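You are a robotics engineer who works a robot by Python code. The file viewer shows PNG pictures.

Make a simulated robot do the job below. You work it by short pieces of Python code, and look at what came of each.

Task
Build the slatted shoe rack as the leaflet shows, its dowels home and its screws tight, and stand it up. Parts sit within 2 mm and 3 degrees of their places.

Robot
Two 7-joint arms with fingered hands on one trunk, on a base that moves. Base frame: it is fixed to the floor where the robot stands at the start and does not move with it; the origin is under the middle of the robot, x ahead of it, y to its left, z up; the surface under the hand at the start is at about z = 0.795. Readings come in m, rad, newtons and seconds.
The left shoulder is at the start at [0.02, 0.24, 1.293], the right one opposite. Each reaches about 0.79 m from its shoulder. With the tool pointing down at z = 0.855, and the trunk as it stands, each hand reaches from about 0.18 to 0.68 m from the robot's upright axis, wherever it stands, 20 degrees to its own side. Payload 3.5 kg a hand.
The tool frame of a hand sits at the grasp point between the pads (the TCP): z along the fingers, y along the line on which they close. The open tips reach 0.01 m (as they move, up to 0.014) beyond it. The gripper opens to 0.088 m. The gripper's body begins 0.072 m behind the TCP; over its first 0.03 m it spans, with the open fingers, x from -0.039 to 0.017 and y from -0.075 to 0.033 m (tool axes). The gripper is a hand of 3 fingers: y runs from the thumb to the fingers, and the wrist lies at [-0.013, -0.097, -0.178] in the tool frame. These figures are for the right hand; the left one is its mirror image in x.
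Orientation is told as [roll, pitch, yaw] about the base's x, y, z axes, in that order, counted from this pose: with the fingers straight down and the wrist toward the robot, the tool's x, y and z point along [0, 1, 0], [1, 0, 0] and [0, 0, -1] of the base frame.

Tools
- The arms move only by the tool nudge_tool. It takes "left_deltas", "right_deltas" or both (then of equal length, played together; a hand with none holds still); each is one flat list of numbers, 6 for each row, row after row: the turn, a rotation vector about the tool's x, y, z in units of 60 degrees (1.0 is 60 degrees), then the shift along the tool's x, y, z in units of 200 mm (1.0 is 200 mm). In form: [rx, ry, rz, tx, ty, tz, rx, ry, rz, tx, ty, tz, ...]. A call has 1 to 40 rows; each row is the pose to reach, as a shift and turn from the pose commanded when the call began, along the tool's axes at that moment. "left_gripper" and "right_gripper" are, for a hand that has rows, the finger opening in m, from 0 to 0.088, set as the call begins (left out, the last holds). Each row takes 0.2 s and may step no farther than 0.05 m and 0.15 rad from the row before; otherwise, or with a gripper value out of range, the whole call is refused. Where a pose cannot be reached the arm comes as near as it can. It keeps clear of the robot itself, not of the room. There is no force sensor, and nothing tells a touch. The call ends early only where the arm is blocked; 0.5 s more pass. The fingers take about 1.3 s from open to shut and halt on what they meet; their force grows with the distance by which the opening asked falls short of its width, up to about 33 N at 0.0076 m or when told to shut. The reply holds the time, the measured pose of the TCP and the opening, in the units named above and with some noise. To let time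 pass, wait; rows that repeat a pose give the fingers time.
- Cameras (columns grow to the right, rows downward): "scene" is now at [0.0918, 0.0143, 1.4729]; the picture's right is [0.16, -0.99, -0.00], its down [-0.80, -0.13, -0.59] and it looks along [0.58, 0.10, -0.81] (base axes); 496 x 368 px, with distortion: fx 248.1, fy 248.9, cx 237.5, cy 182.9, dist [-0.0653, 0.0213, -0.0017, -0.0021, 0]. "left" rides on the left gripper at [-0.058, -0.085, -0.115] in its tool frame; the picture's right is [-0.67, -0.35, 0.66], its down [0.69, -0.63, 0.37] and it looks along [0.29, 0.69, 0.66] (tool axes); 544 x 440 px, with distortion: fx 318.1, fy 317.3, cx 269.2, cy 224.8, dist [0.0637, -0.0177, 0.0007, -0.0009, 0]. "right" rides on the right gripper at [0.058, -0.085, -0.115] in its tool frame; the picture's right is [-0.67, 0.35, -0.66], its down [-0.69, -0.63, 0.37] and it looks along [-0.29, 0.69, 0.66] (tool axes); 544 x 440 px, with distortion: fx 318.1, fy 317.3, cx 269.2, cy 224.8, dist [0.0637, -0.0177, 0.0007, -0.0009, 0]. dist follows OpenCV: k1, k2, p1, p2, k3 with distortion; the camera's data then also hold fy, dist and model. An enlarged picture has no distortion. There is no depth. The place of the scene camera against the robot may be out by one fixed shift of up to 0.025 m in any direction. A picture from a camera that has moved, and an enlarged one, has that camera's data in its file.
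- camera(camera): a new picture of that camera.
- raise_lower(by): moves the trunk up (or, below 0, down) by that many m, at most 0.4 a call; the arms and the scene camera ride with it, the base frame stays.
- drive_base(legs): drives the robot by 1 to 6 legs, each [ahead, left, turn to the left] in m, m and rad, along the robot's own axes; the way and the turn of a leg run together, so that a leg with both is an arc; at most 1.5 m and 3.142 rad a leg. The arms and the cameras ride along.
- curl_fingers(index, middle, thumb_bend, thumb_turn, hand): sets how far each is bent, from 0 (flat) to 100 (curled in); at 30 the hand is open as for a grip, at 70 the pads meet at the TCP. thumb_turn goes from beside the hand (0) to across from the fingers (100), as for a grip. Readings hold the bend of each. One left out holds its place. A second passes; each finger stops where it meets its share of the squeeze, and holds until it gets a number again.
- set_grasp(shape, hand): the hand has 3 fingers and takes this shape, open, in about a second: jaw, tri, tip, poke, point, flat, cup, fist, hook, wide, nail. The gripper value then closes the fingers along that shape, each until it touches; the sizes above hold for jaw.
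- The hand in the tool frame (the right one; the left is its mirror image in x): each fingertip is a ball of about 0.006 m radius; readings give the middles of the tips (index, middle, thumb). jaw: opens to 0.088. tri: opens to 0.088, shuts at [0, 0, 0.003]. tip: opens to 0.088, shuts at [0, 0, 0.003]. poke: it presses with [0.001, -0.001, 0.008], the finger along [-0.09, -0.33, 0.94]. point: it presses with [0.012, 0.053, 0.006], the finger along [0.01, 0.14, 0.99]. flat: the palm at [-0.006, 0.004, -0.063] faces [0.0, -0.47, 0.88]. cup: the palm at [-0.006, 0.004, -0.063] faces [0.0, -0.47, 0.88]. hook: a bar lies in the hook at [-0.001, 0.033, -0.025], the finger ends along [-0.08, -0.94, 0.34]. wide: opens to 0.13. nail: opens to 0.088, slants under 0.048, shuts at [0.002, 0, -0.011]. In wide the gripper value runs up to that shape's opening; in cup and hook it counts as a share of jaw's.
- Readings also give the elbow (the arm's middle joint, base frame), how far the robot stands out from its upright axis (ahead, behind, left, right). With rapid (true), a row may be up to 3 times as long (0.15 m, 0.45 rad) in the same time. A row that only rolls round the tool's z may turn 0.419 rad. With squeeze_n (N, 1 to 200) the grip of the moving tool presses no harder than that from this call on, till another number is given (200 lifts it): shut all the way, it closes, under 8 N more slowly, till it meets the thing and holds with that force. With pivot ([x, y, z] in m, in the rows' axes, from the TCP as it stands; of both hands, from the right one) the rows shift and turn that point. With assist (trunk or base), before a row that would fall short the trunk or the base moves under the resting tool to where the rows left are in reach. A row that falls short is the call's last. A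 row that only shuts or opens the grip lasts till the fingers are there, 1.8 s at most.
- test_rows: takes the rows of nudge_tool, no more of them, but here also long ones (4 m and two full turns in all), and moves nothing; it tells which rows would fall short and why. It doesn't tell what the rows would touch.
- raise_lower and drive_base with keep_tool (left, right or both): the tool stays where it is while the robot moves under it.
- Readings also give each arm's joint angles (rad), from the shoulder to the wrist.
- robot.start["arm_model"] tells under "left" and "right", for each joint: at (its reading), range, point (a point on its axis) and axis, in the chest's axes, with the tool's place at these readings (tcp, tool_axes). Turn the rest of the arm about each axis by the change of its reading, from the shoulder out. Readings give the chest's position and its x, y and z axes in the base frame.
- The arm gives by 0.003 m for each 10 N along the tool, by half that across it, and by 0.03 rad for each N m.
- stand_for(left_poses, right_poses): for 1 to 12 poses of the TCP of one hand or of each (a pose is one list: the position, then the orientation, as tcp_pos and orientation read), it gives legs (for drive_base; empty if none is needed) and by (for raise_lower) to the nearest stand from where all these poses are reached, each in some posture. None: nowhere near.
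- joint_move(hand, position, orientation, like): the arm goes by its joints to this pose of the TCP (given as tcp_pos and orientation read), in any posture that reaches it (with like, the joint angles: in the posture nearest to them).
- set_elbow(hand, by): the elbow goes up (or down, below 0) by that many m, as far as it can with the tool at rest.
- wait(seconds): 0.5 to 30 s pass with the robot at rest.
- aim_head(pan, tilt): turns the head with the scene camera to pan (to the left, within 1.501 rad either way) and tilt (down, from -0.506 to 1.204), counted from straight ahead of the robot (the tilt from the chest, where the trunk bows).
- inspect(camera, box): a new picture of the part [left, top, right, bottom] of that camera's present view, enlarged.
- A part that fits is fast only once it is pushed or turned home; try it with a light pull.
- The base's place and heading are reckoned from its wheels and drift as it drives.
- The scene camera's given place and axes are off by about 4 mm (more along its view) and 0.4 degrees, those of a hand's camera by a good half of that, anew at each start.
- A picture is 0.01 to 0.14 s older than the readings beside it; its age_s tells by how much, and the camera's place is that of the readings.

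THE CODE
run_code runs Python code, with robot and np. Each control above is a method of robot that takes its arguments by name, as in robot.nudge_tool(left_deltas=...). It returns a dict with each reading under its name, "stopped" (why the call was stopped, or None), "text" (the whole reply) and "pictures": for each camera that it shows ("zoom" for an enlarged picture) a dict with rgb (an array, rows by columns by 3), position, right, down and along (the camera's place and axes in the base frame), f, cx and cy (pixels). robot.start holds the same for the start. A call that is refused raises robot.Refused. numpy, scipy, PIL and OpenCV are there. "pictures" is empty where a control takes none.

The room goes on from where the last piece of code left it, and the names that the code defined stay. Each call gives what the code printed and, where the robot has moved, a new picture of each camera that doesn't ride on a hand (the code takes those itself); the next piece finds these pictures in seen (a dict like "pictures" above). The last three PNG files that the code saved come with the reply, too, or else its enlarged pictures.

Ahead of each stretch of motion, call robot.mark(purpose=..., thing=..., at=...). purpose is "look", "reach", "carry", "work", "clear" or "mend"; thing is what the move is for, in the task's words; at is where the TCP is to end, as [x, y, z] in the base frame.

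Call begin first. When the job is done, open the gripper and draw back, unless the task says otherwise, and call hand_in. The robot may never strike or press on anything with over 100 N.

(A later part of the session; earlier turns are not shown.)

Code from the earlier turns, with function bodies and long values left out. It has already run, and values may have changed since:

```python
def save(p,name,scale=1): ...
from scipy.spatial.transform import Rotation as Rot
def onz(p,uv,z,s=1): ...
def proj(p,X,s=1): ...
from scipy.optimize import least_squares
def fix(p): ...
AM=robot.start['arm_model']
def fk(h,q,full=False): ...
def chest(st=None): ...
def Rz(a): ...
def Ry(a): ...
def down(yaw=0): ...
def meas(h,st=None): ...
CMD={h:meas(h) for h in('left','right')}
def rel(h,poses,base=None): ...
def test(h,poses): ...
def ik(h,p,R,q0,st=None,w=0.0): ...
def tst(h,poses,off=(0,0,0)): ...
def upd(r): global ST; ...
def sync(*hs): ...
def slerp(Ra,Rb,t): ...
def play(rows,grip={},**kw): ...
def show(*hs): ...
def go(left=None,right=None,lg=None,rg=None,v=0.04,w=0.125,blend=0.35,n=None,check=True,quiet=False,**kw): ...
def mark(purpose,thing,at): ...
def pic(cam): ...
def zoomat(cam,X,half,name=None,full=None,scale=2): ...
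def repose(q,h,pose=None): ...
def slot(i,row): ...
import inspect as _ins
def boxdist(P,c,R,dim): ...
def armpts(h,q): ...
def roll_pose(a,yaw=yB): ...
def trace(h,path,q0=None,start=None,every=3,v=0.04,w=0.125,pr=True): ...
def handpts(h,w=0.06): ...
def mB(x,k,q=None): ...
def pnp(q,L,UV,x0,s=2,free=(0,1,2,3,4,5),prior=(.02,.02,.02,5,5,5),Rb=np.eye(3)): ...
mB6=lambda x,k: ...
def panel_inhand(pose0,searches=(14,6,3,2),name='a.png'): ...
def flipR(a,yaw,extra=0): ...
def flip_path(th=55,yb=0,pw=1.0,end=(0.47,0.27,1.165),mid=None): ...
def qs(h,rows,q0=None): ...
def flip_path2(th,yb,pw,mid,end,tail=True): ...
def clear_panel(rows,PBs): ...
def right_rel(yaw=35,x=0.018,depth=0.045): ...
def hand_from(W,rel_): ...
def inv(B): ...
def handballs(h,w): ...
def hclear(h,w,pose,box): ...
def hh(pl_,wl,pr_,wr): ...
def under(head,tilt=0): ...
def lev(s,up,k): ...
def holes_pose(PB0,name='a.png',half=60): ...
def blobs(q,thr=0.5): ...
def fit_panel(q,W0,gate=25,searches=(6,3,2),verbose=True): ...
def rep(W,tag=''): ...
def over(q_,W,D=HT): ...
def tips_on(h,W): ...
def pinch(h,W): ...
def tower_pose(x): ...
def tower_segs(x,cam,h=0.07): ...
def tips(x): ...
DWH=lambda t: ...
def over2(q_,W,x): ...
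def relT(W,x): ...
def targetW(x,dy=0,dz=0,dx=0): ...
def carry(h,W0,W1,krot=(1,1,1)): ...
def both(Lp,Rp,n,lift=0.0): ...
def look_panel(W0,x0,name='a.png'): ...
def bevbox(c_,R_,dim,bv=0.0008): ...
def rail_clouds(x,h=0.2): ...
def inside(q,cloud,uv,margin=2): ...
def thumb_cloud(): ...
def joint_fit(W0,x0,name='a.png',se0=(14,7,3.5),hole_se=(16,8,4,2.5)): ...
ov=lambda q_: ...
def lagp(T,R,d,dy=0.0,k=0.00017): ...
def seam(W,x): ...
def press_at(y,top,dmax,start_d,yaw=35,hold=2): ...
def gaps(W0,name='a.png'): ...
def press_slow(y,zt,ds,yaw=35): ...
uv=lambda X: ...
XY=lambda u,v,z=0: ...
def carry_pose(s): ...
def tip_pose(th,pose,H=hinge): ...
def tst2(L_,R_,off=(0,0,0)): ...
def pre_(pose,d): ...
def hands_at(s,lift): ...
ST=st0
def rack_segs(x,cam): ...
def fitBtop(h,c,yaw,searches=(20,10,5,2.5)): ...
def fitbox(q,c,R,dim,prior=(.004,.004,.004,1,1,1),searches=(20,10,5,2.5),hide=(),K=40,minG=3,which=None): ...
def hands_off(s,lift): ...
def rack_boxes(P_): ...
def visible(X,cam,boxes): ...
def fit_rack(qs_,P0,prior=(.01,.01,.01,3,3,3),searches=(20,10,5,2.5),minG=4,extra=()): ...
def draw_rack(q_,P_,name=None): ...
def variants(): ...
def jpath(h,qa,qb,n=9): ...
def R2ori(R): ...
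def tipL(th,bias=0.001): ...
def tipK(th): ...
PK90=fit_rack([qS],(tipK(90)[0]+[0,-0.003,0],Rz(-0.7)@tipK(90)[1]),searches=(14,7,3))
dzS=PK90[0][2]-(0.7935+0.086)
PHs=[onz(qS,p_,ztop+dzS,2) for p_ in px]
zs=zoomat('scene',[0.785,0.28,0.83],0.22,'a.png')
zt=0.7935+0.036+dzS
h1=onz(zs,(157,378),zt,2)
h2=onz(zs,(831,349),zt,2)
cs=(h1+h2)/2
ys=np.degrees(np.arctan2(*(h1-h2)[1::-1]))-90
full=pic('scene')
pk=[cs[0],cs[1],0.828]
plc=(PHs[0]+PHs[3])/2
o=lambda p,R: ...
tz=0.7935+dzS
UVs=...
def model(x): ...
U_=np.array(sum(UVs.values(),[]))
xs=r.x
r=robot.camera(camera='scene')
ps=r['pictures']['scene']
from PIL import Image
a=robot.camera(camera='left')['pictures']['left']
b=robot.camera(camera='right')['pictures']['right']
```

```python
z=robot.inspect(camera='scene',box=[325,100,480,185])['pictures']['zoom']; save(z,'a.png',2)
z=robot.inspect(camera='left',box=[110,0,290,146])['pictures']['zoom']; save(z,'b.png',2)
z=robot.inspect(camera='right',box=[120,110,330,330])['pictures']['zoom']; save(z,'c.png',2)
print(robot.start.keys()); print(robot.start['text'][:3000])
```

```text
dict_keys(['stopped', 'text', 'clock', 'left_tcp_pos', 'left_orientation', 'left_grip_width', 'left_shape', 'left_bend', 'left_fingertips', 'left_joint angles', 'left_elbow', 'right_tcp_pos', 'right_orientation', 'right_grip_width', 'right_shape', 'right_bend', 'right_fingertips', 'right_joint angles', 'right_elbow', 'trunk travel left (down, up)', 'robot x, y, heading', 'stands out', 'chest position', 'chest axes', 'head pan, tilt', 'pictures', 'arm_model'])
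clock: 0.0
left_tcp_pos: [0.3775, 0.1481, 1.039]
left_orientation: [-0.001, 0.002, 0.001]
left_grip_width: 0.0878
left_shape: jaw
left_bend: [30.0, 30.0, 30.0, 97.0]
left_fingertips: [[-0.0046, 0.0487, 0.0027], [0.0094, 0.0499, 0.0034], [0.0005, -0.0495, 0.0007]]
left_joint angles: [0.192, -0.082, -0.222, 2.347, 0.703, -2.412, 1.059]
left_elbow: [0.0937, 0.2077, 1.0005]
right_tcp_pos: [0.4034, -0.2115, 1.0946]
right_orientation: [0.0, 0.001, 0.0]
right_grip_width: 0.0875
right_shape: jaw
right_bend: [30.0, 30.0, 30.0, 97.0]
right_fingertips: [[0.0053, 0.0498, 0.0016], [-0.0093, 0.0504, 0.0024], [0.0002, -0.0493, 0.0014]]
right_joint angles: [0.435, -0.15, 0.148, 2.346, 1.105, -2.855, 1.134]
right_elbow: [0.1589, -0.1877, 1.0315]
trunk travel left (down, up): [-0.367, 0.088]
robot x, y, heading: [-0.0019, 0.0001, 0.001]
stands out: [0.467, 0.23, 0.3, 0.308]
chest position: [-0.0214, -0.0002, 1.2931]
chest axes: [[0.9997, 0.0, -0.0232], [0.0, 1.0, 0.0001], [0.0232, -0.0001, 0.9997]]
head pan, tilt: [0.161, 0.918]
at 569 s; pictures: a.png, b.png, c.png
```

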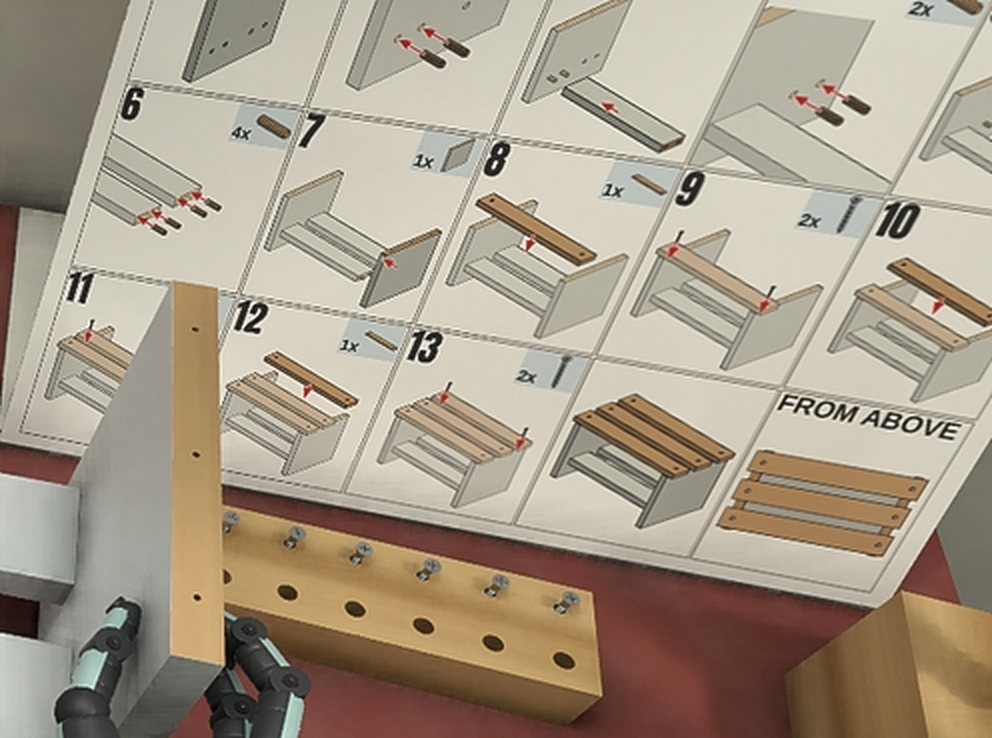

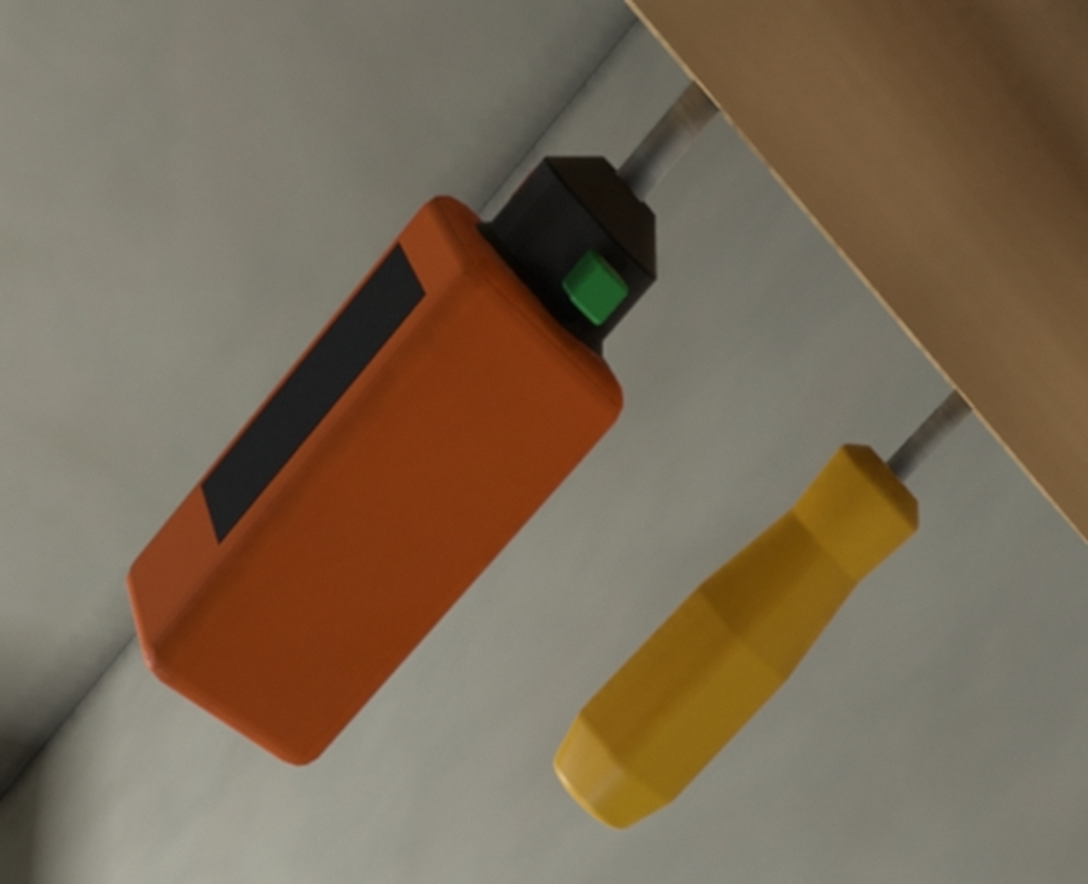

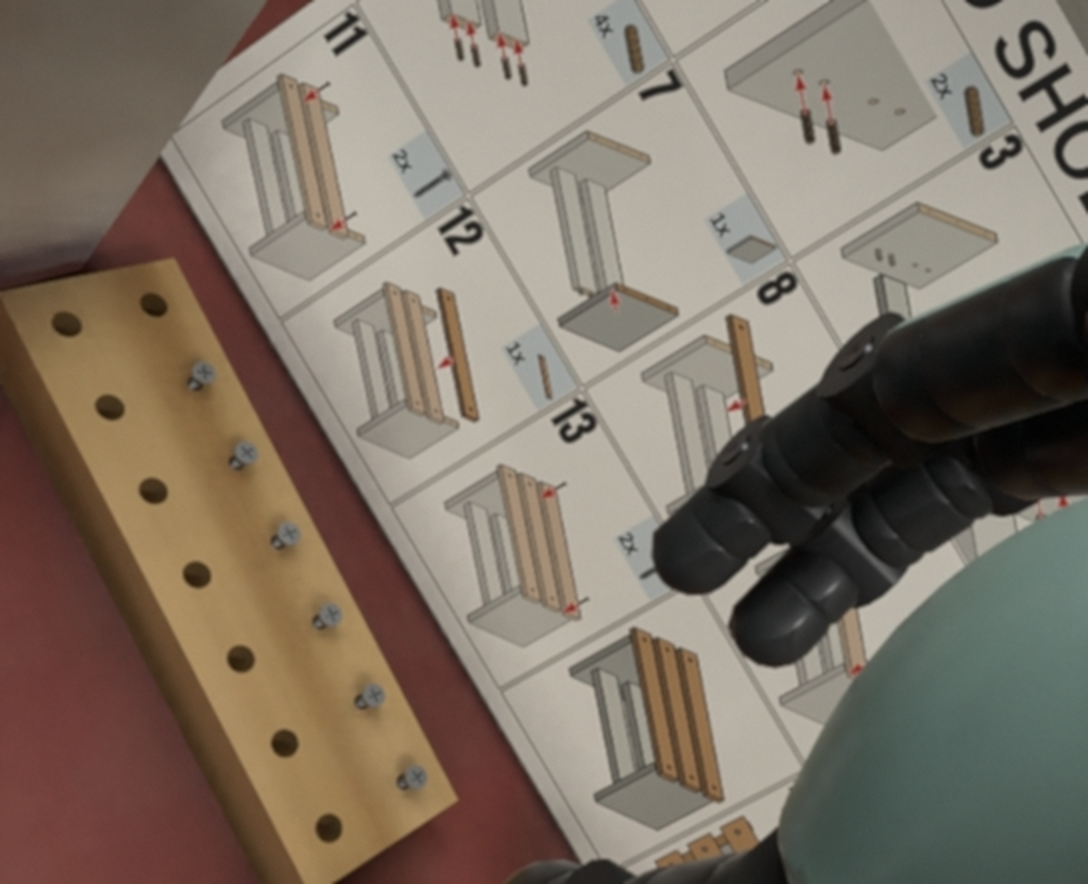

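```python
print(ST['text'][:1800])
pL,RL=meas('left'); print(pL,np.round(RL,3)); print(CMD['left'])
print(AM['left']['range'])
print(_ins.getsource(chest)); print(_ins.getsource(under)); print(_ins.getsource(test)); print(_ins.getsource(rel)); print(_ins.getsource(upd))
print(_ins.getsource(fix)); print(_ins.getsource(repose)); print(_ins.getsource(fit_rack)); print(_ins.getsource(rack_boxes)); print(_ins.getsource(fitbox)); print(PK90, xs, PHs)
```

```text
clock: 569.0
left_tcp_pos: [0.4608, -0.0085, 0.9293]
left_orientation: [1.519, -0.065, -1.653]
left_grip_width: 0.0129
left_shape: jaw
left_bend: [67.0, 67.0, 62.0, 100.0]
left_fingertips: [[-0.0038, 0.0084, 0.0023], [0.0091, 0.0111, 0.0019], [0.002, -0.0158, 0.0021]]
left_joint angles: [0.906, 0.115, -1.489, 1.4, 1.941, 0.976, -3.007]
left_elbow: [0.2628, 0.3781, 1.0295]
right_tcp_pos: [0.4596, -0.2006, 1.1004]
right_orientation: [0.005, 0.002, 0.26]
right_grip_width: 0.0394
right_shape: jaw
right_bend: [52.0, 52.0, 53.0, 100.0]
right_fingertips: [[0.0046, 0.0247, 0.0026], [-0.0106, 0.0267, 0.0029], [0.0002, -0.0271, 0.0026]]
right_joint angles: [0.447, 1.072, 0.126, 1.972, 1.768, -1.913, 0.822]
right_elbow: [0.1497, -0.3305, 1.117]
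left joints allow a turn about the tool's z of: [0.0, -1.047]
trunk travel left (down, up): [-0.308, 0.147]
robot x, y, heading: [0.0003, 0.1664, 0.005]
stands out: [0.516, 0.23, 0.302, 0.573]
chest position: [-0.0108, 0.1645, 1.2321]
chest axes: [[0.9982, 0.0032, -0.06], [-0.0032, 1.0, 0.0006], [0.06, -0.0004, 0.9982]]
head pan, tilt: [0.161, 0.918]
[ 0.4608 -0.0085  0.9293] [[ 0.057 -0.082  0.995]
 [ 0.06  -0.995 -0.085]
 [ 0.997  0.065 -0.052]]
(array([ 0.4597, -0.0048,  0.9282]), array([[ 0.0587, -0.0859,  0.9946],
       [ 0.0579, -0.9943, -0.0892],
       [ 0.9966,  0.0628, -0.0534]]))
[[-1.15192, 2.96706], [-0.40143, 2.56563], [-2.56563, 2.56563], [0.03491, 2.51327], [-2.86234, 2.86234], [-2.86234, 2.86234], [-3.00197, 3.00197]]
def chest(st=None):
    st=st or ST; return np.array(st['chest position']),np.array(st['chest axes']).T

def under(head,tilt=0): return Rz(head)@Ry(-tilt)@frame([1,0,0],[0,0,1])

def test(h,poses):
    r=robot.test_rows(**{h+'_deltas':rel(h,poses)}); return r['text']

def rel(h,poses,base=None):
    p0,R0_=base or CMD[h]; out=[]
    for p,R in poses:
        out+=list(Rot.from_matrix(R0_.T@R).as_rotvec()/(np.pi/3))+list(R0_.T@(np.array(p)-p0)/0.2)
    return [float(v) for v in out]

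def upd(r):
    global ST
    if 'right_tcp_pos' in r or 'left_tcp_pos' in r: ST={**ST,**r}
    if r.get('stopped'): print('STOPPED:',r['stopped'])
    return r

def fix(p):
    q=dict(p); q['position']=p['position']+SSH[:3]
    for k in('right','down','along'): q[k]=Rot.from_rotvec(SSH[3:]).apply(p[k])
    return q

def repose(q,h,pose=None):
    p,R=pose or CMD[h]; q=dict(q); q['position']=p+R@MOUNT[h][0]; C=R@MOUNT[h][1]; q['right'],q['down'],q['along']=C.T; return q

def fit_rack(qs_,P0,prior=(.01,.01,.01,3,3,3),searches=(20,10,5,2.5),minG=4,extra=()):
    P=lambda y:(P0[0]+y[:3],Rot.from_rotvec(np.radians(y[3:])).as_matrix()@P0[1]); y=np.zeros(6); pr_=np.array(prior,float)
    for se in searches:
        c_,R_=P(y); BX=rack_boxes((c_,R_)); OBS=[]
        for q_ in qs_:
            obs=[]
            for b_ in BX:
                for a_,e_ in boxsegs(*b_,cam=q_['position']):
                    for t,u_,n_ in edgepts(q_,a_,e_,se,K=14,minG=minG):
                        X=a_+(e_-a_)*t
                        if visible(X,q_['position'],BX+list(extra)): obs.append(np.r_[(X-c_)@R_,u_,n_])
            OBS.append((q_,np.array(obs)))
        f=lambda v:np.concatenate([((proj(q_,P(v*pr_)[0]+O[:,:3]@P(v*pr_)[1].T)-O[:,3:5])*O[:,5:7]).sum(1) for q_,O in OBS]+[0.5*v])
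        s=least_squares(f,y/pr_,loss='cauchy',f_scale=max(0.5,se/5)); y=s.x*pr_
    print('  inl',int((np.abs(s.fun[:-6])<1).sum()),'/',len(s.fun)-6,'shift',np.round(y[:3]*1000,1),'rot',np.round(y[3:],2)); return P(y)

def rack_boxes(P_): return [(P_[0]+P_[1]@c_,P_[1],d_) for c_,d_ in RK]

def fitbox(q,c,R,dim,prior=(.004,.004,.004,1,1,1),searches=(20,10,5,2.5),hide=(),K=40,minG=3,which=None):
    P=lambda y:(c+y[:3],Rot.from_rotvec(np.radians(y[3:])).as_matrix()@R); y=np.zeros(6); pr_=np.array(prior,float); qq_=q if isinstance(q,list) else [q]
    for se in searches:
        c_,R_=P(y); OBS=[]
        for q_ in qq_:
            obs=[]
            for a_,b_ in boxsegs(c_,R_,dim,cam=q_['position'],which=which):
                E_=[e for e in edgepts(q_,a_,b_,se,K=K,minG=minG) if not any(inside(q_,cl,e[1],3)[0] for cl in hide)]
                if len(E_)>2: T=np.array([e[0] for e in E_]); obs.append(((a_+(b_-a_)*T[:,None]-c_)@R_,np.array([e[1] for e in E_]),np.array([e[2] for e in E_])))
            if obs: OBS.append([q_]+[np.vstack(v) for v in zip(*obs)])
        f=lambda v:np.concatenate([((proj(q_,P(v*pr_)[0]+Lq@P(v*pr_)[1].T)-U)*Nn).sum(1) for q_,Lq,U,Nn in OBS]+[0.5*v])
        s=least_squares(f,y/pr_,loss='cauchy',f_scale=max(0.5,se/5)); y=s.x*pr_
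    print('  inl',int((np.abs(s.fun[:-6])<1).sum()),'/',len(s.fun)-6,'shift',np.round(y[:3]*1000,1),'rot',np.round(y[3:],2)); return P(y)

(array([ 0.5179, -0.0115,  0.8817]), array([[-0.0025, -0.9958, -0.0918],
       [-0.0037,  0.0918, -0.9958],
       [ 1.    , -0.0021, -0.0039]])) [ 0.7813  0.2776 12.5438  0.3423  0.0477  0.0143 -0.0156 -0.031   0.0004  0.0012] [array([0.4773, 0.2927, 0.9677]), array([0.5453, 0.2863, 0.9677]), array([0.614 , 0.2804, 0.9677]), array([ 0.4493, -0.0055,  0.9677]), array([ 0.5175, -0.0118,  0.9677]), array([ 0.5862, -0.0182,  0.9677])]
at 569 s; pictures: none, as the robot has not moved
```

```python
q=pic('scene')
pts=[(285,730),(325,660),(385,615),(420,608),(610,645),(690,690),(725,733)]
for z in (0.15,0.25,0.35):
    print(z,[np.round(onz(q,np.array(u),z,2)[:2]-[0,0.166],3).tolist() for u in pts])
for u in [(380,520),(415,522),(712,605),(752,570)]: print(u,np.round(onz(q,np.array(u),0,2),3))
z=robot.inspect(camera='scene',box=[130,220,400,368])['pictures']['zoom']; save(z,'a.png',2)
SL0=np.array([0.7813,0.2776,0.8364])
cen=[(PHs[i]+PHs[i+3])/2 for i in range(3)]
ori=lambda R:R2ori(R)
P=lambda p,R:[float(x) for x in p]+R2ori(R)
print(robot.stand_for(left_poses=[P(SL0+[0,0,-0.006],down(12.5)),P(SL0+[0,0,0.16],down(12.5))])['text'])
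print(robot.stand_for(left_poses=[P(SL0+[0,0,-0.006],down(12.5)),P(SL0+[0,0,0.16],down(12.5)),P(cen[0]+[0,0,0.008],down(-5.3)),P(cen[0]+[0,0,0.05],down(-5.3))])['text'])
```

```text
0.15 [[-0.024, 0.419], [0.116, 0.378], [0.229, 0.27], [0.257, 0.194], [0.25, -0.244], [0.187, -0.419], [0.119, -0.489]]
0.25 [[-0.013, 0.388], [0.116, 0.35], [0.22, 0.251], [0.246, 0.18], [0.239, -0.222], [0.181, -0.384], [0.118, -0.447]]
0.35 [[-0.002, 0.356], [0.115, 0.322], [0.21, 0.231], [0.234, 0.167], [0.228, -0.201], [0.175, -0.348], [0.118, -0.406]]
(380, 520) [0.481 0.544 0.   ]
(415, 522) [0.493 0.444 0.   ]
(712, 605) [ 0.4   -0.374  0.   ]
(752, 570) [ 0.505 -0.491 -0.   ]
legs: [[0.15, 0.0, 0.0]]
by: -0.2
legs: [[0.075, 0.0, 0.0], [0.0, 0.0, -0.262]]
by: -0.2
at 569 s; pictures: scene, a.png
```

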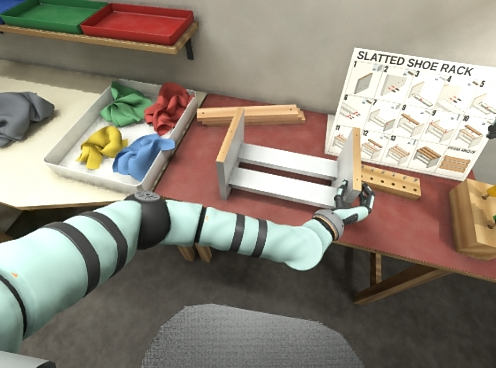

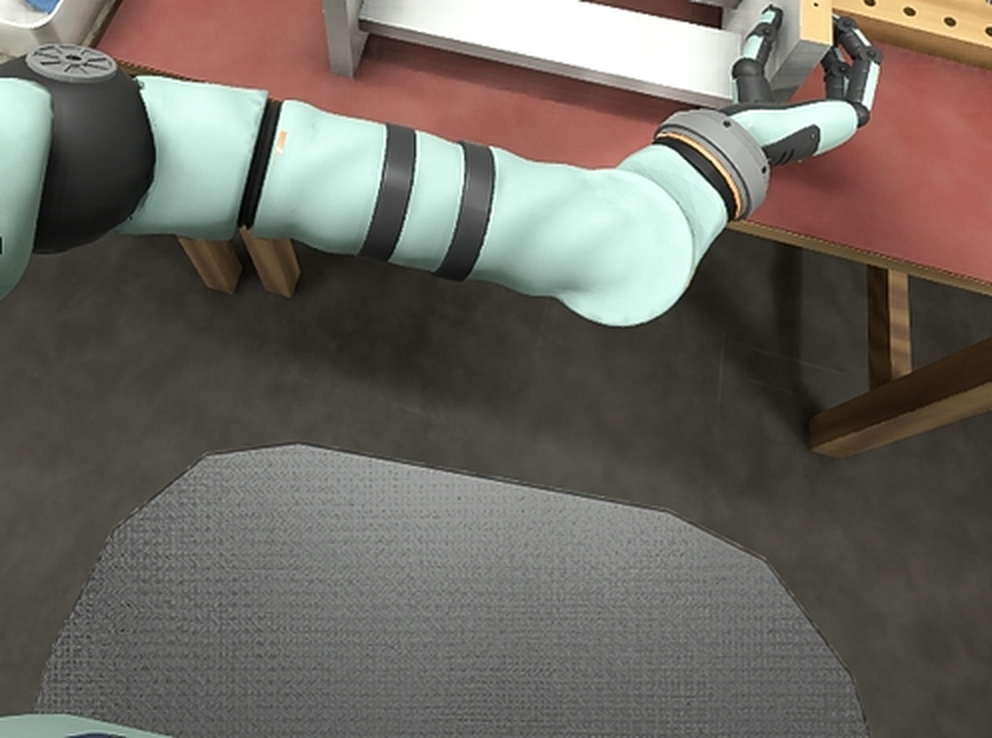

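```python
D0=np.array([0.438,-0.362,0.867])
def yawto(X,sh): return np.degrees(np.arctan2(X[1]-sh[1],X[0]-sh[0]))
for i in range(3):
    ps_=[]
    for X in (PHs[i],PHs[i+3]):
        for z in (1.15,1.22): ps_.append(P([X[0],X[1],z],down(yawto(X,(0,-0.15)))))
    for k in (2*i+1,2*i+2):
        X=slot(k,1); ps_.append(P([X[0],X[1],1.0],down(0)))
    print(i,robot.stand_for(right_poses=ps_)['text'].replace('\n',' '))
    ps_+= [P([D0[0],D0[1],z],down(-8)) for z in (0.995,1.1)]
    print(i,'with driver',robot.stand_for(right_poses=ps_)['text'].replace('\n',' '))
for dx in (0.16,0.18,0.2,0.22,0.24):
    print(dx,end=' ')
    c_,C_=chest()
    qL,e=ik('left',SL0+[-dx,0,-0.035],down(12.5),[0.9,0.0,-0.3,0.9,0.5,-1.5,1.0]); print(np.round(qL,2),round(e,4),np.round(armpts('left',qL)[3],2))
print(np.round(armpts('left',np.array(ST['left_joint angles'])),3))
print(np.round(np.array(AM['left']['axis']),2))
```

```text
0 legs: [[0.075, 0.0, 0.0]] by: 0.0
0 with driver legs: [[0.075, 0.0, 0.0]] by: 0.0
1 legs: [[0.075, 0.075, 0.0]] by: 0.0
1 with driver legs: [[0.075, 0.075, 0.0]] by: 0.0
2 legs: [[0.15, 0.075, 0.0]] by: 0.0
2 with driver legs: [[0.15, 0.075, 0.0]] by: 0.0
0.16 [ 0.84  0.07 -0.39  0.81  0.25 -1.16  1.14] 0.0 [0.26 0.38 1.03]
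0.18 [ 0.75  0.08 -0.39  0.97  0.25 -1.25  1.16] 0.0 [0.25 0.39 1.01]
0.2 [ 0.67  0.09 -0.39  1.1   0.25 -1.33  1.18] 0.0 [0.23 0.4  1.  ]
0.22 [ 0.59  0.09 -0.4   1.22  0.25 -1.39  1.19] 0.0 [0.21 0.4  0.98]
0.24 [ 0.52  0.09 -0.4   1.32  0.24 -1.44  1.21] 0.0 [0.19 0.4  0.97]
[[0.027 0.338 1.231]
 [0.043 0.403 1.237]
 [0.109 0.403 1.176]
 [0.261 0.376 1.03 ]
 [0.285 0.292 0.99 ]
 [0.291 0.103 0.946]
 [0.332 0.067 0.946]]
[[ 0.   -0.96 -0.3 ]
 [ 0.98 -0.06  0.18]
 [-0.18  0.09  0.98]
 [-0.29 -0.96  0.03]
 [-0.55  0.13 -0.83]
 [-0.9  -0.42 -0.08]
 [-0.62 -0.    0.78]]
at 569 s; pictures: scene
```

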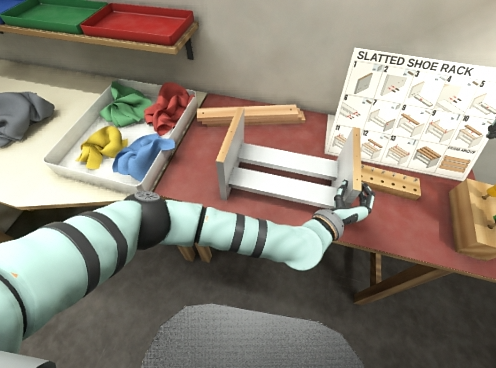

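```python
def stance(bx,by,th,t):
    """t: trunk height relative to the start"""
    pit=0.0232+(-t/0.06)*0.0368; c=np.array([-0.0214+(-t/0.06)*0.0103,0,1.2931+t*61/60])
    C=Rz(th)@Ry(np.degrees(pit)); return {'chest position':np.array([bx,by,0])+Rz(th)@c,'chest axes':C.T}
print(stance(0,0.166,0.3,-0.06))
def armP(h,q,st):
    x,R,P_,A=fk(h,q,True); c,C=chest(st); return c+P_@C.T
def ikel(h,p,R,st,q0,j3):
    """ik with joint 3 (swivel) held"""
    c,C=chest(st); pt=C.T@(np.array(p)-c); Rt=C.T@R; rg=np.array(AM[h]['range']); q=np.array(q0,float); q[2]=j3; I=[0,1,3,4,5,6]
    for it in range(40):
        x,Rc,P_,A=fk(h,q,True); e=np.r_[pt-x,0.3*Rot.from_matrix(Rt@Rc.T).as_rotvec()]
        if np.linalg.norm(e)<2e-4: break
        J=np.vstack([np.cross(A,x-P_).T,0.3*A.T])[:,I]; dq=J.T@np.linalg.solve(J@J.T+1e-4*np.eye(6),e)
        q[I]=np.clip(q[I]+dq*min(1,0.4/np.abs(dq).max()),rg[I,0],rg[I,1])
    return q,np.linalg.norm(e)
BXs=rack_boxes(PK90); print([(np.round(b[0],3),b[2]) for b in BXs])
def armclear(h,q,st,boxes):
    P_=armP(h,q,st); pts=[np.r_[P_[3]*(1-t)+P_[5]*t,0.04 if t>0.15 else 0.055] for t in np.linspace(0,1,14)]+[np.r_[P_[5],0.052]]
    pts=np.array(pts); return min((boxdist(pts[:,:3],*b)-pts[:,3]).min() for b in boxes)
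el=Rz(12.54)@np.array([0,1,0])
def slatc(k): return SL0+el*[0,-0.0156,-0.031][k]-[0,0,0.0143*k]
import time; t0=time.time()
for (bx,by,th,t) in [(0.2,0.166,0,-0.06),(0.22,0.166,0,0),(0.22,0.08,0,0),(0.2,0.08,0,-0.06),(0.15,0.1,-15,-0.06),(0.15,0.1,-15,0),(0.12,0.05,-30,0),(0.16,0.05,-20,0),(0.2,0.05,-15,0.05)]:
    st=stance(bx,by,th,t); out=[]
    for k in range(3):
        o=[]
        for j3 in (-0.4,-1.0,-1.6):
            q_,e=ikel('left',slatc(k)+[0,0,-0.008],down(12.5),st,[0.7,0.3,j3,1.0,0.5,-1.3,1.1],j3)
            o.append('%d(%.2f)'%(armclear('left',q_,st,BXs)*1000,q_[3]) if e<1e-3 else 'x')
        out.append(' '.join(o))
    print((bx,by,th,t),' | '.join(out))
print(time.time()-t0)
```

```text
{'chest position': array([-0.0111,  0.1659,  1.2321]), 'chest axes': array([[ 0.9982,  0.0052, -0.06  ],
       [-0.0052,  1.    ,  0.    ],
       [ 0.06  ,  0.0003,  0.9982]])}
[(array([ 0.518, -0.012,  0.882]), (0.172, 0.192, 0.018)), (array([0.545, 0.286, 0.883]), (0.172, 0.192, 0.018)), (array([0.486, 0.142, 0.846]), (0.018, 0.058, 0.2812)), (array([0.578, 0.133, 0.846]), (0.018, 0.058, 0.2812))]
(0.2, 0.166, 0, -0.06) -3(1.20) 5(1.21) 5(1.22) | -14(1.10) -4(1.11) 2(1.12) | -24(0.99) -13(1.00) 0(1.00)
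(0.22, 0.166, 0, 0) 4(1.02) 5(1.03) 5(1.03) | -5(0.89) 1(0.90) 2(0.90) | -10(0.72) -6(0.73) 1(0.74)
(0.22, 0.08, 0, 0) 3(1.13) 5(1.14) 5(1.15) | -7(1.03) 1(1.05) 2(1.05) | -12(0.92) -7(0.93) 2(0.94)
(0.2, 0.08, 0, -0.06) -3(1.30) 5(1.31) 5(1.32) | -15(1.22) -3(1.24) 2(1.24) | -25(1.14) -12(1.15) 0(1.16)
(0.15, 0.1, -15, -0.06) 0(1.35) 5(1.37) 5(1.37) | -12(1.28) 0(1.29) 2(1.30) | -23(1.20) -8(1.21) 3(1.22)
(0.15, 0.1, -15, 0) 5(1.07) 5(1.08) 5(1.09) | -4(0.97) 2(0.98) 2(0.98) | -10(0.84) -4(0.85) 4(0.86)
(0.12, 0.05, -30, 0) 5(1.23) 5(1.24) 5(1.25) | 0(1.15) 2(1.17) 2(1.17) | -8(1.07) 0(1.08) 7(1.09)
(0.16, 0.05, -20, 0) 5(1.26) 5(1.27) 5(1.28) | -3(1.18) 2(1.19) 2(1.20) | -11(1.10) -2(1.11) 7(1.11)
(0.2, 0.05, -15, 0.05) 5(1.10) 5(1.11) 5(1.12) | 0(1.00) 2(1.01) 2(1.02) | -5(0.89) 0(0.89) 7(0.90)
0.5394155979156494
at 569 s; pictures: none, as the robot has not moved
```

```python
pL,RL=CMD['left']; pL=pL+np.array([0,-0.003,0])
w1=(pL-RL[:,2]*0.07,RL)
print(tst('left',[w1]))
for path in ([w1,(np.array([0.42,0.08,1.06]),slerp(RL,down(12.5),0.5)),(np.array([0.5,0.27,1.1]),down(12.5))],
             [w1,(np.array([0.42,0.05,1.05]),down(-80)),(np.array([0.5,0.27,1.1]),down(12.5))]):
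    qe,rows=trace('left',path,every=3)
    print(tst('left',rows[:40]))
qa,_=ik('left',*w1,ST['left_joint angles']); print(qa)
for seed in ([0.4,0.5,-0.4,1.8,1.0,-2.0,1.1],[0.4,0.5,-0.4,1.8,-2.1,2.0,-2.0],[0.6,0.3,-1.0,1.6,2.5,1.5,-2.5]):
    qb,e=ik('left',[0.5,0.27,1.1],down(12.5),seed); print(np.round(qb,2),e); 
    print([np.round(p,2).tolist() for p,R in jpath('left',qa,qb)])
```

```text
every row is in reach
0 [ 0.446 -0.004  0.929] [ 0.96  0.14 -1.58  1.45  1.96  1.08 -3.  ] elbow [0.27 0.38 1.04] 
3 [0.396 0.014 0.957] [ 1.28  0.08 -1.88  1.7   2.06  1.77 -3.  ] elbow [0.31 0.34 1.11] 
6 [0.406 0.042 1.001] [ 1.36  0.12 -1.73  1.84  2.15  2.07 -3.  ] elbow [0.33 0.34 1.14] 
9 [0.419 0.076 1.04 ] [ 1.39  0.2  -1.53  1.94  2.24  2.31 -3.  ] elbow [0.33 0.36 1.16] 
12 [0.439 0.125 1.067] [ 1.37  0.33 -1.32  2.01  2.36  2.46 -2.96] elbow [0.34 0.4  1.17] 
15 [0.465 0.187 1.083] [ 1.26  0.47 -1.05  2.03  2.53  2.51 -2.93] elbow [0.33 0.45 1.16] 
18 [0.492 0.251 1.096] [ 1.16  0.58 -0.77  1.95  2.71  2.54 -2.92] elbow [0.32 0.49 1.15] 
20 [0.5  0.27 1.1 ] [ 1.13  0.6  -0.69  1.91  2.75  2.55 -2.93] elbow [0.31 0.5  1.15] 
max joint step 0.33
every row is in reach
0 [ 0.446 -0.004  0.929] [ 0.96  0.14 -1.58  1.45  1.96  1.08 -3.  ] elbow [0.27 0.38 1.04] 
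3 [0.394 0.006 0.948] [ 1.28  0.15 -1.82  1.76  2.26  1.49 -2.99] elbow [0.32 0.36 1.12] 
6 [0.402 0.018 0.977] [ 1.38  0.29 -1.62  1.9   2.79  1.32 -2.95] elbow [0.34 0.39 1.16] 
7 [0.404 0.022 0.987] [ 1.36  0.33 -1.52  1.92  2.86  1.27 -3.  ] elbow [0.34 0.4  1.16] ERR 0.039
8 [0.406 0.027 0.997] [ 1.41  0.37 -1.46  1.94  2.86  1.23 -3.  ] elbow [0.34 0.41 1.18] ERR 0.108
9 [0.409 0.031 1.006] [ 2.45  0.   -2.36  1.87  2.86  0.63 -1.01] elbow [0.25 0.23 1.42] ERR 0.004
12 [0.421 0.056 1.036] [ 2.36  0.27 -2.29  1.79  2.86  0.14 -0.69] elbow [0.28 0.31 1.43] 
15 [0.439 0.103 1.06 ] [ 2.4   0.39 -2.35  1.81  2.86  0.01 -0.33] elbow [0.27 0.34 1.45] 
18 [0.458 0.154 1.074] [ 2.55  0.34 -2.55  1.9   2.86  0.1   0.03] elbow [0.24 0.32 1.48] 
19 [0.464 0.171 1.078] [ 2.6   0.3  -2.57  1.92  2.86  0.11  0.16] elbow [0.23 0.31 1.48] ERR 0.027
20 [0.47  0.188 1.081] [ 2.64  0.26 -2.57  1.94  2.86  0.11  0.29] elbow [0.22 0.29 1.49] ERR 0.063
21 [0.476 0.205 1.085] [ 2.68  0.22 -2.57  1.96  2.86  0.1   0.43] elbow [0.21 0.28 1.49] ERR 0.095
22 [0.483 0.222 1.089] [ 2.72  0.19 -2.57  1.98  2.86  0.07  0.56] elbow [0.2  0.27 1.49] ERR 0.125
23 [0.489 0.239 1.093] [ 2.75  0.16 -2.57  1.99  2.86  0.02  0.71] elbow [0.19 0.26 1.49] ERR 0.150
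24 [0.495 0.255 1.097] [ 2.77  0.15 -2.57  1.99  2.68 -0.03  1.02] elbow [0.18 0.26 1.5 ] ERR 0.170
25 [0.498 0.265 1.099] [ 2.64  0.35 -2.57  1.93  1.78 -0.34  1.98] elbow [0.22 0.32 1.5 ] ERR 0.096
26 [0.5  0.27 1.1 ] [ 2.55  0.5  -2.57  1.91  1.73 -0.58  2.07] elbow [0.24 0.37 1.49] 
max joint step 1.99
left hand would fall short: row 8, 9, 10, 11, 12, 13, 14, 15, 16, 17, 18, 19, 20, 21, 22, 23 (row 8: joint 5, 7 at its end (1 is at the shoulder); short by 0.006 m and 0.07 rad; another posture of the arm reaches the last pose; with assist the robot looks for a place from which the rows are in reach)
[ 1.2352  0.065  -1.9325  1.606   2.006   1.5751 -3.002 ]
[ 1.02  0.42 -0.5   1.91  1.7  -2.86  2.32] 5.486930512352253e-05
[[0.39, -0.0, 0.93], [0.34, -0.08, 0.97], [0.29, -0.11, 1.01], [0.25, -0.1, 1.03], [0.24, -0.05, 1.03], [0.27, 0.01, 1.02], [0.34, 0.08, 1.03], [0.42, 0.17, 1.05], [0.5, 0.27, 1.1]]
[ 1.45  0.84 -1.12  1.93 -2.86  2.04 -2.29] 8.238118931878924e-05
[[0.39, -0.0, 0.93], [0.39, -0.01, 1.07], [0.33, 0.03, 1.18], [0.25, 0.08, 1.23], [0.18, 0.13, 1.2], [0.17, 0.17, 1.12], [0.24, 0.2, 1.05], [0.37, 0.23, 1.03], [0.5, 0.27, 1.1]]
[ 1.14  0.61 -0.7   1.91  2.78  2.53 -2.9 ] 3.7628871164105743e-07
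[[0.39, -0.0, 0.93], [0.44, 0.03, 0.95], [0.47, 0.07, 0.97], [0.5, 0.11, 0.99], [0.51, 0.15, 1.01], [0.52, 0.19, 1.02], [0.52, 0.22, 1.05], [0.51, 0.25, 1.07], [0.5, 0.27, 1.1]]
at 569 s; pictures: scene
```

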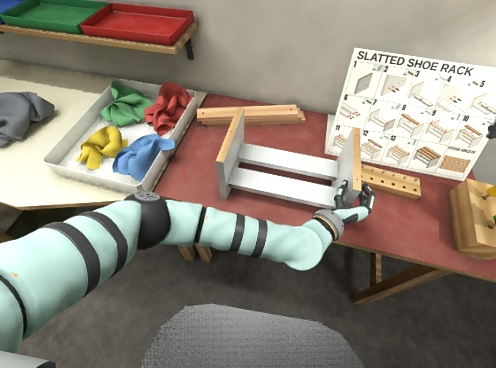

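```python
w2=(np.array([0.385,0.04,1.06]),slerp(RL,down(12.5),0.3))
qa,rows=trace('left',[w1,w2],every=3); print(tst('left',rows))
goal=np.array([0.52,0.27,1.10])
for j3 in (-0.4,-0.8,-1.2):
    qb,e=ikel('left',goal,down(12.5),ST,[0.8,0.3,j3,1.7,0.8,-2.2,1.3],j3); print(np.round(qb,2),round(e,4))
    JP=jpath('left',qa,qb,13); print([np.round(p,2).tolist() for p,R in JP])
    print([min(hclear('left',0.06,ps,b)[0] for b in BXs) for ps in JP], [int(1000*armclear('left',qa+(qb-qa)*t,ST,BXs)) for t in np.linspace(0,1,7)])
print(np.round(armpts('right',np.array(ST['right_joint angles'])),2))
```

```text
0 [ 0.447 -0.004  0.929] [ 0.96  0.14 -1.58  1.45  1.95  1.08 -3.  ] elbow [0.27 0.38 1.04] 
3 [0.389 0.011 0.97 ] [ 1.38  0.06 -1.92  1.74  2.09  1.85 -3.  ] elbow [0.32 0.33 1.14] 
6 [0.386 0.033 1.04 ] [ 1.58  0.08 -1.77  1.93  2.24  2.23 -3.  ] elbow [0.33 0.31 1.2 ] 
8 [0.385 0.04  1.06 ] [ 1.63  0.1  -1.71  1.97  2.28  2.33 -3.  ] elbow [0.34 0.31 1.22] 
max joint step 0.36
every row is in reach
[ 1.    0.32 -0.4   1.82  1.49 -2.8   2.1 ] 0.0001
[[0.39, 0.04, 1.06], [0.37, -0.04, 1.12], [0.33, -0.09, 1.18], [0.29, -0.11, 1.23], [0.24, -0.12, 1.25], [0.21, -0.11, 1.25], [0.21, -0.09, 1.23], [0.23, -0.06, 1.2], [0.27, -0.03, 1.16], [0.34, 0.02, 1.13], [0.4, 0.08, 1.1], [0.47, 0.17, 1.09], [0.52, 0.27, 1.1]]
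[96, 130, 202, 242, 247, 253, 261, 269, 222, 167, 136, 157, 122] [217, 201, 184, 172, 166, 165, 171]
[ 1.22  0.67 -0.8   1.83  1.58 -2.32  2.14] 0.0
[[0.39, 0.04, 1.06], [0.38, -0.02, 1.11], [0.36, -0.07, 1.16], [0.33, -0.09, 1.2], [0.3, -0.1, 1.22], [0.27, -0.09, 1.21], [0.26, -0.07, 1.19], [0.27, -0.04, 1.16], [0.3, -0.0, 1.12], [0.35, 0.05, 1.09], [0.41, 0.11, 1.08], [0.47, 0.18, 1.08], [0.52, 0.27, 1.1]]
[96, 119, 168, 218, 223, 227, 236, 217, 184, 127, 123, 133, 122] [217, 210, 206, 209, 218, 227, 242]
[ 1.51  0.85 -1.2   1.84  1.61 -1.91  2.13] 0.0
[[0.39, 0.04, 1.06], [0.39, -0.01, 1.11], [0.38, -0.05, 1.15], [0.36, -0.07, 1.18], [0.33, -0.08, 1.19], [0.3, -0.08, 1.18], [0.29, -0.06, 1.16], [0.3, -0.03, 1.13], [0.33, 0.01, 1.1], [0.36, 0.07, 1.08], [0.41, 0.12, 1.07], [0.47, 0.19, 1.07], [0.52, 0.27, 1.1]]
[96, 113, 149, 186, 209, 213, 201, 180, 151, 107, 124, 121, 122] [217, 211, 208, 223, 233, 240, 259]
[[ 0.03 -0.01  1.23]
 [ 0.04 -0.08  1.23]
 [ 0.06 -0.15  1.19]
 [ 0.15 -0.33  1.12]
 [ 0.23 -0.32  1.16]
 [ 0.37 -0.24  1.28]
 [ 0.4  -0.23  1.24]]
at 569 s; pictures: scene
```

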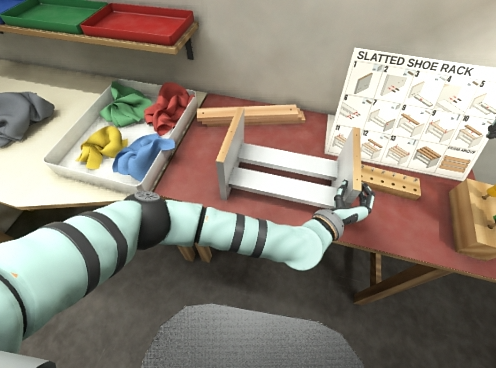

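```python
mark('clear','side panel of the rack',w2[0])
CMD['left']=(CMD['left'][0],CMD['left'][1])
play({'left':[(pL,RL)]*2},{'left':0.05})
show('left')
go(left=[w1,w2])
q=pic('scene'); PK90b=fit_rack([zoomat('scene',[0.53,0.14,0.88],0.24)],PK90)
print(np.round(ST['left_joint angles'],2))
```

```text
left pos [ 0.4618 -0.0098  0.9255] err mm [ 2.1 -2.  -2.7] rot err deg [0.06 0.13 0.22] w 0.0484 t 570.6
left pos [0.3868 0.0381 1.0591] err mm [ 1.8 -1.9 -0.9] rot err deg [-0.25 -0.02  0.37] w 0.0488 t 572.9
  inl 230 / 268 shift [-0.1 -1.1  0. ] rot [-0.01  0.22 -0.03]
[ 1.68  0.08 -1.74  1.96  2.33  2.33 -2.94]
at 573 s; pictures: scene, 1910_zoom.png
```

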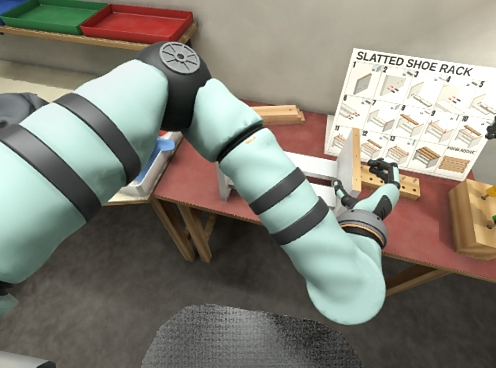

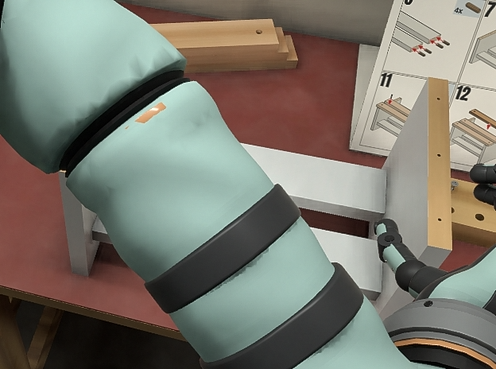

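```python
PK90=PK90b
def tost(pose,st):
    c1,C1=chest(st); c0,C0=chest(); M=C0@C1.T; return (c0+M@(np.array(pose[0])-c1),M@pose[1])
def tstance(h,poses,st): 
    t=test(h,[tost(p,st) for p in poses]); return t.split('\n')[0][:170]
for sta in [(0.19,0.10,-10,0),(0.19,0.10,-10,0.04),(0.17,0.12,-12,0)]:
    st=stance(*sta); sh=armP('right',np.array(ST['right_joint angles']),st)[1]; print(sta,np.round(sh,2))
    for k,X in enumerate(PHs):
        o=[]
        for yw in (0,20,40,60,80):
            ps_=[(np.array([X[0],X[1],z]),down(yw)) for z in (1.22,1.15)]
            t=tstance('right',ps_,st); o.append('ok' if 'every row' in t else t[26:100])
        print(k,o)
```

```text
(0.19, 0.1, -10, 0) [ 0.17 -0.14  1.3 ]
0 ['t: row 1, 2 (row 1: the arm would meet the other arm; short by 0.267 m and', 't: row 1, 2 (row 1: the arm would meet the other arm; short by 0.259 m and', 't: row 1, 2 (row 1: the arm would meet the other arm; short by 0.251 m and', 't: row 1, 2 (row 1: the arm would meet the other arm; short by 0.251 m and', 't: row 1, 2 (row 1: the arm would meet the other arm; short by 0.257 m and']
1 ['t: row 1, 2 (row 1: the arm would meet the other arm; short by 0.231 m and', 't: row 1, 2 (row 1: the arm would meet the other arm; short by 0.226 m and', 't: row 1, 2 (row 1: the arm would meet the other arm; short by 0.22 m and ', 't: row 1, 2 (row 1: the arm would meet the other arm; short by 0.211 m and', 't: row 1, 2 (row 1: the arm would meet the other arm; short by 0.203 m and']
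2 ['t: row 1, 2 (row 1: the arm would meet the other arm; short by 0.229 m and', 't: row 1, 2 (row 1: the arm would meet the other arm; short by 0.199 m and', 't: row 1, 2 (row 1: the arm would meet the other arm; short by 0.166 m and', 't: row 1, 2 (row 1: the arm would meet the other arm; short by 0.134 m and', 't: row 1, 2 (row 1: the arm would meet the other arm; short by 0.109 m and']
3 ['t: row 1, 2 (row 1: joint 4 at its end (1 is at the shoulder); short by 0.', 't: row 1, 2 (row 1: joint 4 at its end (1 is at the shoulder); short by 0.', 't: row 1, 2 (row 1: joint 4 at its end (1 is at the shoulder); short by 0.', 't: row 1, 2 (row 1: the arm would meet the other arm; short by 0.009 m and', 't: row 1, 2 (row 1: the arm would meet the other arm; short by 0.017 m and']
4 ['ok', 'ok', 'ok', 'ok', 'ok']
5 ['ok', 'ok', 'ok', 'ok', 'ok']
(0.19, 0.1, -10, 0.04) [ 0.17 -0.14  1.34]
0 ['t: row 1, 2 (row 1: the arm would meet the other arm; short by 0.264 m and', 't: row 1, 2 (row 1: the arm would meet the other arm; short by 0.261 m and', 't: row 1, 2 (row 1: the arm would meet the other arm; short by 0.255 m and', 't: row 1, 2 (row 1: the arm would meet the other arm; short by 0.248 m and', 't: row 1, 2 (row 1: the arm would meet the other arm; short by 0.25 m and ']
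1 ['t: row 1, 2 (row 1: the arm would meet the other arm; short by 0.268 m and', 't: row 1, 2 (row 1: the arm would meet the other arm; short by 0.222 m and', 't: row 1, 2 (row 1: the arm would meet the other arm; short by 0.21 m and ', 't: row 1, 2 (row 1: the arm would meet the other arm; short by 0.203 m and', 't: row 1, 2 (row 1: the arm would meet the other arm; short by 0.194 m and']
2 ['t: row 1, 2 (row 1: the arm would meet the other arm; short by 0.273 m and', 't: row 1, 2 (row 1: the arm would meet the other arm; short by 0.254 m and', 't: row 1, 2 (row 1: the arm would meet the other arm; short by 0.228 m and', 't: row 1, 2 (row 1: the arm would meet the other arm; short by 0.198 m and', 't: row 1, 2 (row 1: the arm would meet the other arm; short by 0.164 m and']
3 ['t: row 1, 2 (row 1: joint 4 at its end (1 is at the shoulder); short by 0.', 't: row 1, 2 (row 1: joint 4 at its end (1 is at the shoulder); short by 0.', 't: row 1, 2 (row 1: joint 4 at its end (1 is at the shoulder); short by 0.', 't: row 1, 2 (row 1: the arm would meet the other arm; short by 0.007 m and', 't: row 1, 2 (row 1: the arm would meet the other arm; short by 0.016 m and']
4 ['t: row 2 (row 2: the arm would meet the other arm; short by 0.049 m and 0.', 't: row 2 (row 2: the arm would meet the other arm; short by 0.03 m and 0.0', 'ok', 'ok', 'ok']
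5 ['t: row 2 (row 2: the arm would meet the other arm; short by 0.034 m and 0.', 'ok', 'ok', 'ok', 'ok']
(0.17, 0.12, -12, 0) [ 0.15 -0.12  1.3 ]
0 ['t: row 1, 2 (row 1: the arm would meet the other arm; short by 0.251 m and', 't: row 1, 2 (row 1: the arm would meet the other arm; short by 0.243 m and', 't: row 1, 2 (row 1: the arm would meet the other arm; short by 0.236 m and', 't: row 1, 2 (row 1: the arm would meet the other arm; short by 0.236 m and', 't: row 1, 2 (row 1: the arm would meet the other arm; short by 0.242 m and']
1 ['t: row 1, 2 (row 1: the arm would meet the other arm; short by 0.214 m and', 't: row 1, 2 (row 1: the arm would meet the other arm; short by 0.21 m and ', 't: row 1, 2 (row 1: the arm would meet the other arm; short by 0.203 m and', 't: row 1, 2 (row 1: the arm would meet the other arm; short by 0.192 m and', 't: row 1, 2 (row 1: the arm would meet the other arm; short by 0.18 m and ']
2 ['t: row 1, 2 (row 1: the arm would meet the other arm; short by 0.226 m and', 't: row 1, 2 (row 1: the arm would meet the other arm; short by 0.198 m and', 't: row 1, 2 (row 1: the arm would meet the other arm; short by 0.165 m and', 't: row 1, 2 (row 1: the arm would meet the other arm; short by 0.132 m and', 't: row 1, 2 (row 1: the arm would meet the other arm; short by 0.103 m and']
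3 ['t: row 1, 2 (row 1: joint 4, 6 at its end (1 is at the shoulder); short by', 't: row 2 (row 2: joint 4, 6 at its end (1 is at the shoulder); short by 0.', 'ok', 'ok', 'ok']
4 ['ok', 'ok', 'ok', 'ok', 'ok']
5 ['ok', 'ok', 'ok', 'ok', 'ok']
at 573 s; pictures: scene
```

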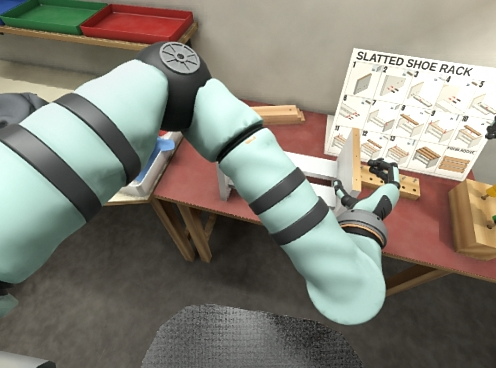

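```python
STA=(0.18,0.10,-11,0)
stn=stance(*STA); st0=stance(0,0.166,0.3,0)
def between(pose,sa,sb):
    c1,C1=chest(sa); c0,C0=chest(sb); M=C0@C1.T; return (c0+M@(np.array(pose[0])-c1),M@pose[1])
gl=between((np.array([0.735,0.27,1.06]),down(12.5)),stn,st0); print(gl[0],R2ori(gl[1]))
qb,e=ikel('left',*gl,st0,[1.2,0.8,-1.0,1.5,1.4,-1.8,1.8],-1.0); print(np.round(qb,2),e,np.round(armP('left',qb,st0)[3],2))
qa=np.array(ST['left_joint angles']); print([np.round(p+[0,0,0.06],2).tolist() for p,R in jpath('left',qa,qb,9)])
mark('reach','front slat',gl[0])
r=upd(robot.raise_lower(by=0.06)); sync(); show('left','right'); print(ST['chest position'],ST['chest axes'],np.round(ST['left_joint angles'],2))
try:
    r=upd(robot.joint_move(hand='left',position=[float(x) for x in gl[0]],orientation=R2ori(gl[1]),like=[float(x) for x in qb])); print(r['text'][:600]); sync('left')
except robot.Refused as e: print('refused',e)
```

```text
[0.5109 0.4415 1.06  ] [0.0, 0.0, 0.4153883619746504]
[ 0.99  1.1  -1.    1.89  1.28 -1.72  1.94] 2.108106171959922e-06 [0.23 0.63 1.25]
[[0.39, 0.04, 1.12], [0.4, -0.02, 1.18], [0.39, -0.05, 1.23], [0.37, -0.04, 1.24], [0.36, -0.01, 1.21], [0.38, 0.05, 1.15], [0.42, 0.15, 1.08], [0.47, 0.28, 1.04], [0.51, 0.44, 1.04]]
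left pos [0.3862 0.0389 1.1182] err mm [0. 0. 0.] rot err deg [0. 0. 0.] w 0.0488 t 574.2
right pos [ 0.4602 -0.2008  1.158 ] err mm [0. 0. 0.] rot err deg [0. 0. 0.] w 0.0394 t 574.2
[-0.0219, 0.1624, 1.2937] [[0.9997, 0.003, -0.0231], [-0.003, 1.0, 0.0021], [0.0231, -0.002, 0.9997]] [ 1.54  0.1  -1.69  1.94  2.27  2.27 -3.01]
clock: 579.1
left_tcp_pos: [0.5105, 0.4411, 1.0601]
left_orientation: [0.002, 0.001, 0.42]
left_grip_width: 0.0488
left_shape: jaw
left_bend: [48.0, 48.0, 49.0, 100.0]
left_fingertips: [[-0.005, 0.0311, 0.0038], [0.009, 0.0316, 0.0037], [0.0007, -0.0317, 0.0017]]
left_joint angles: [0.991, 1.119, -1.005, 1.909, 1.283, -1.723, 1.957]
left_elbow: [0.2251, 0.6303, 1.2502]
right_tcp_pos: [0.4601, -0.2017, 1.1604]
right_orientation: [0.001, -0.001, 0.262]
right_grip_width: 0.0394
right_shape: jaw
right_bend: [52.0, 52.0, 53.0, 100.0]
right_fingertips: [[0.0046, 0.0247, 0.0026], [-0.0106, 0.0267, 0.
at 579 s; pictures: scene
```

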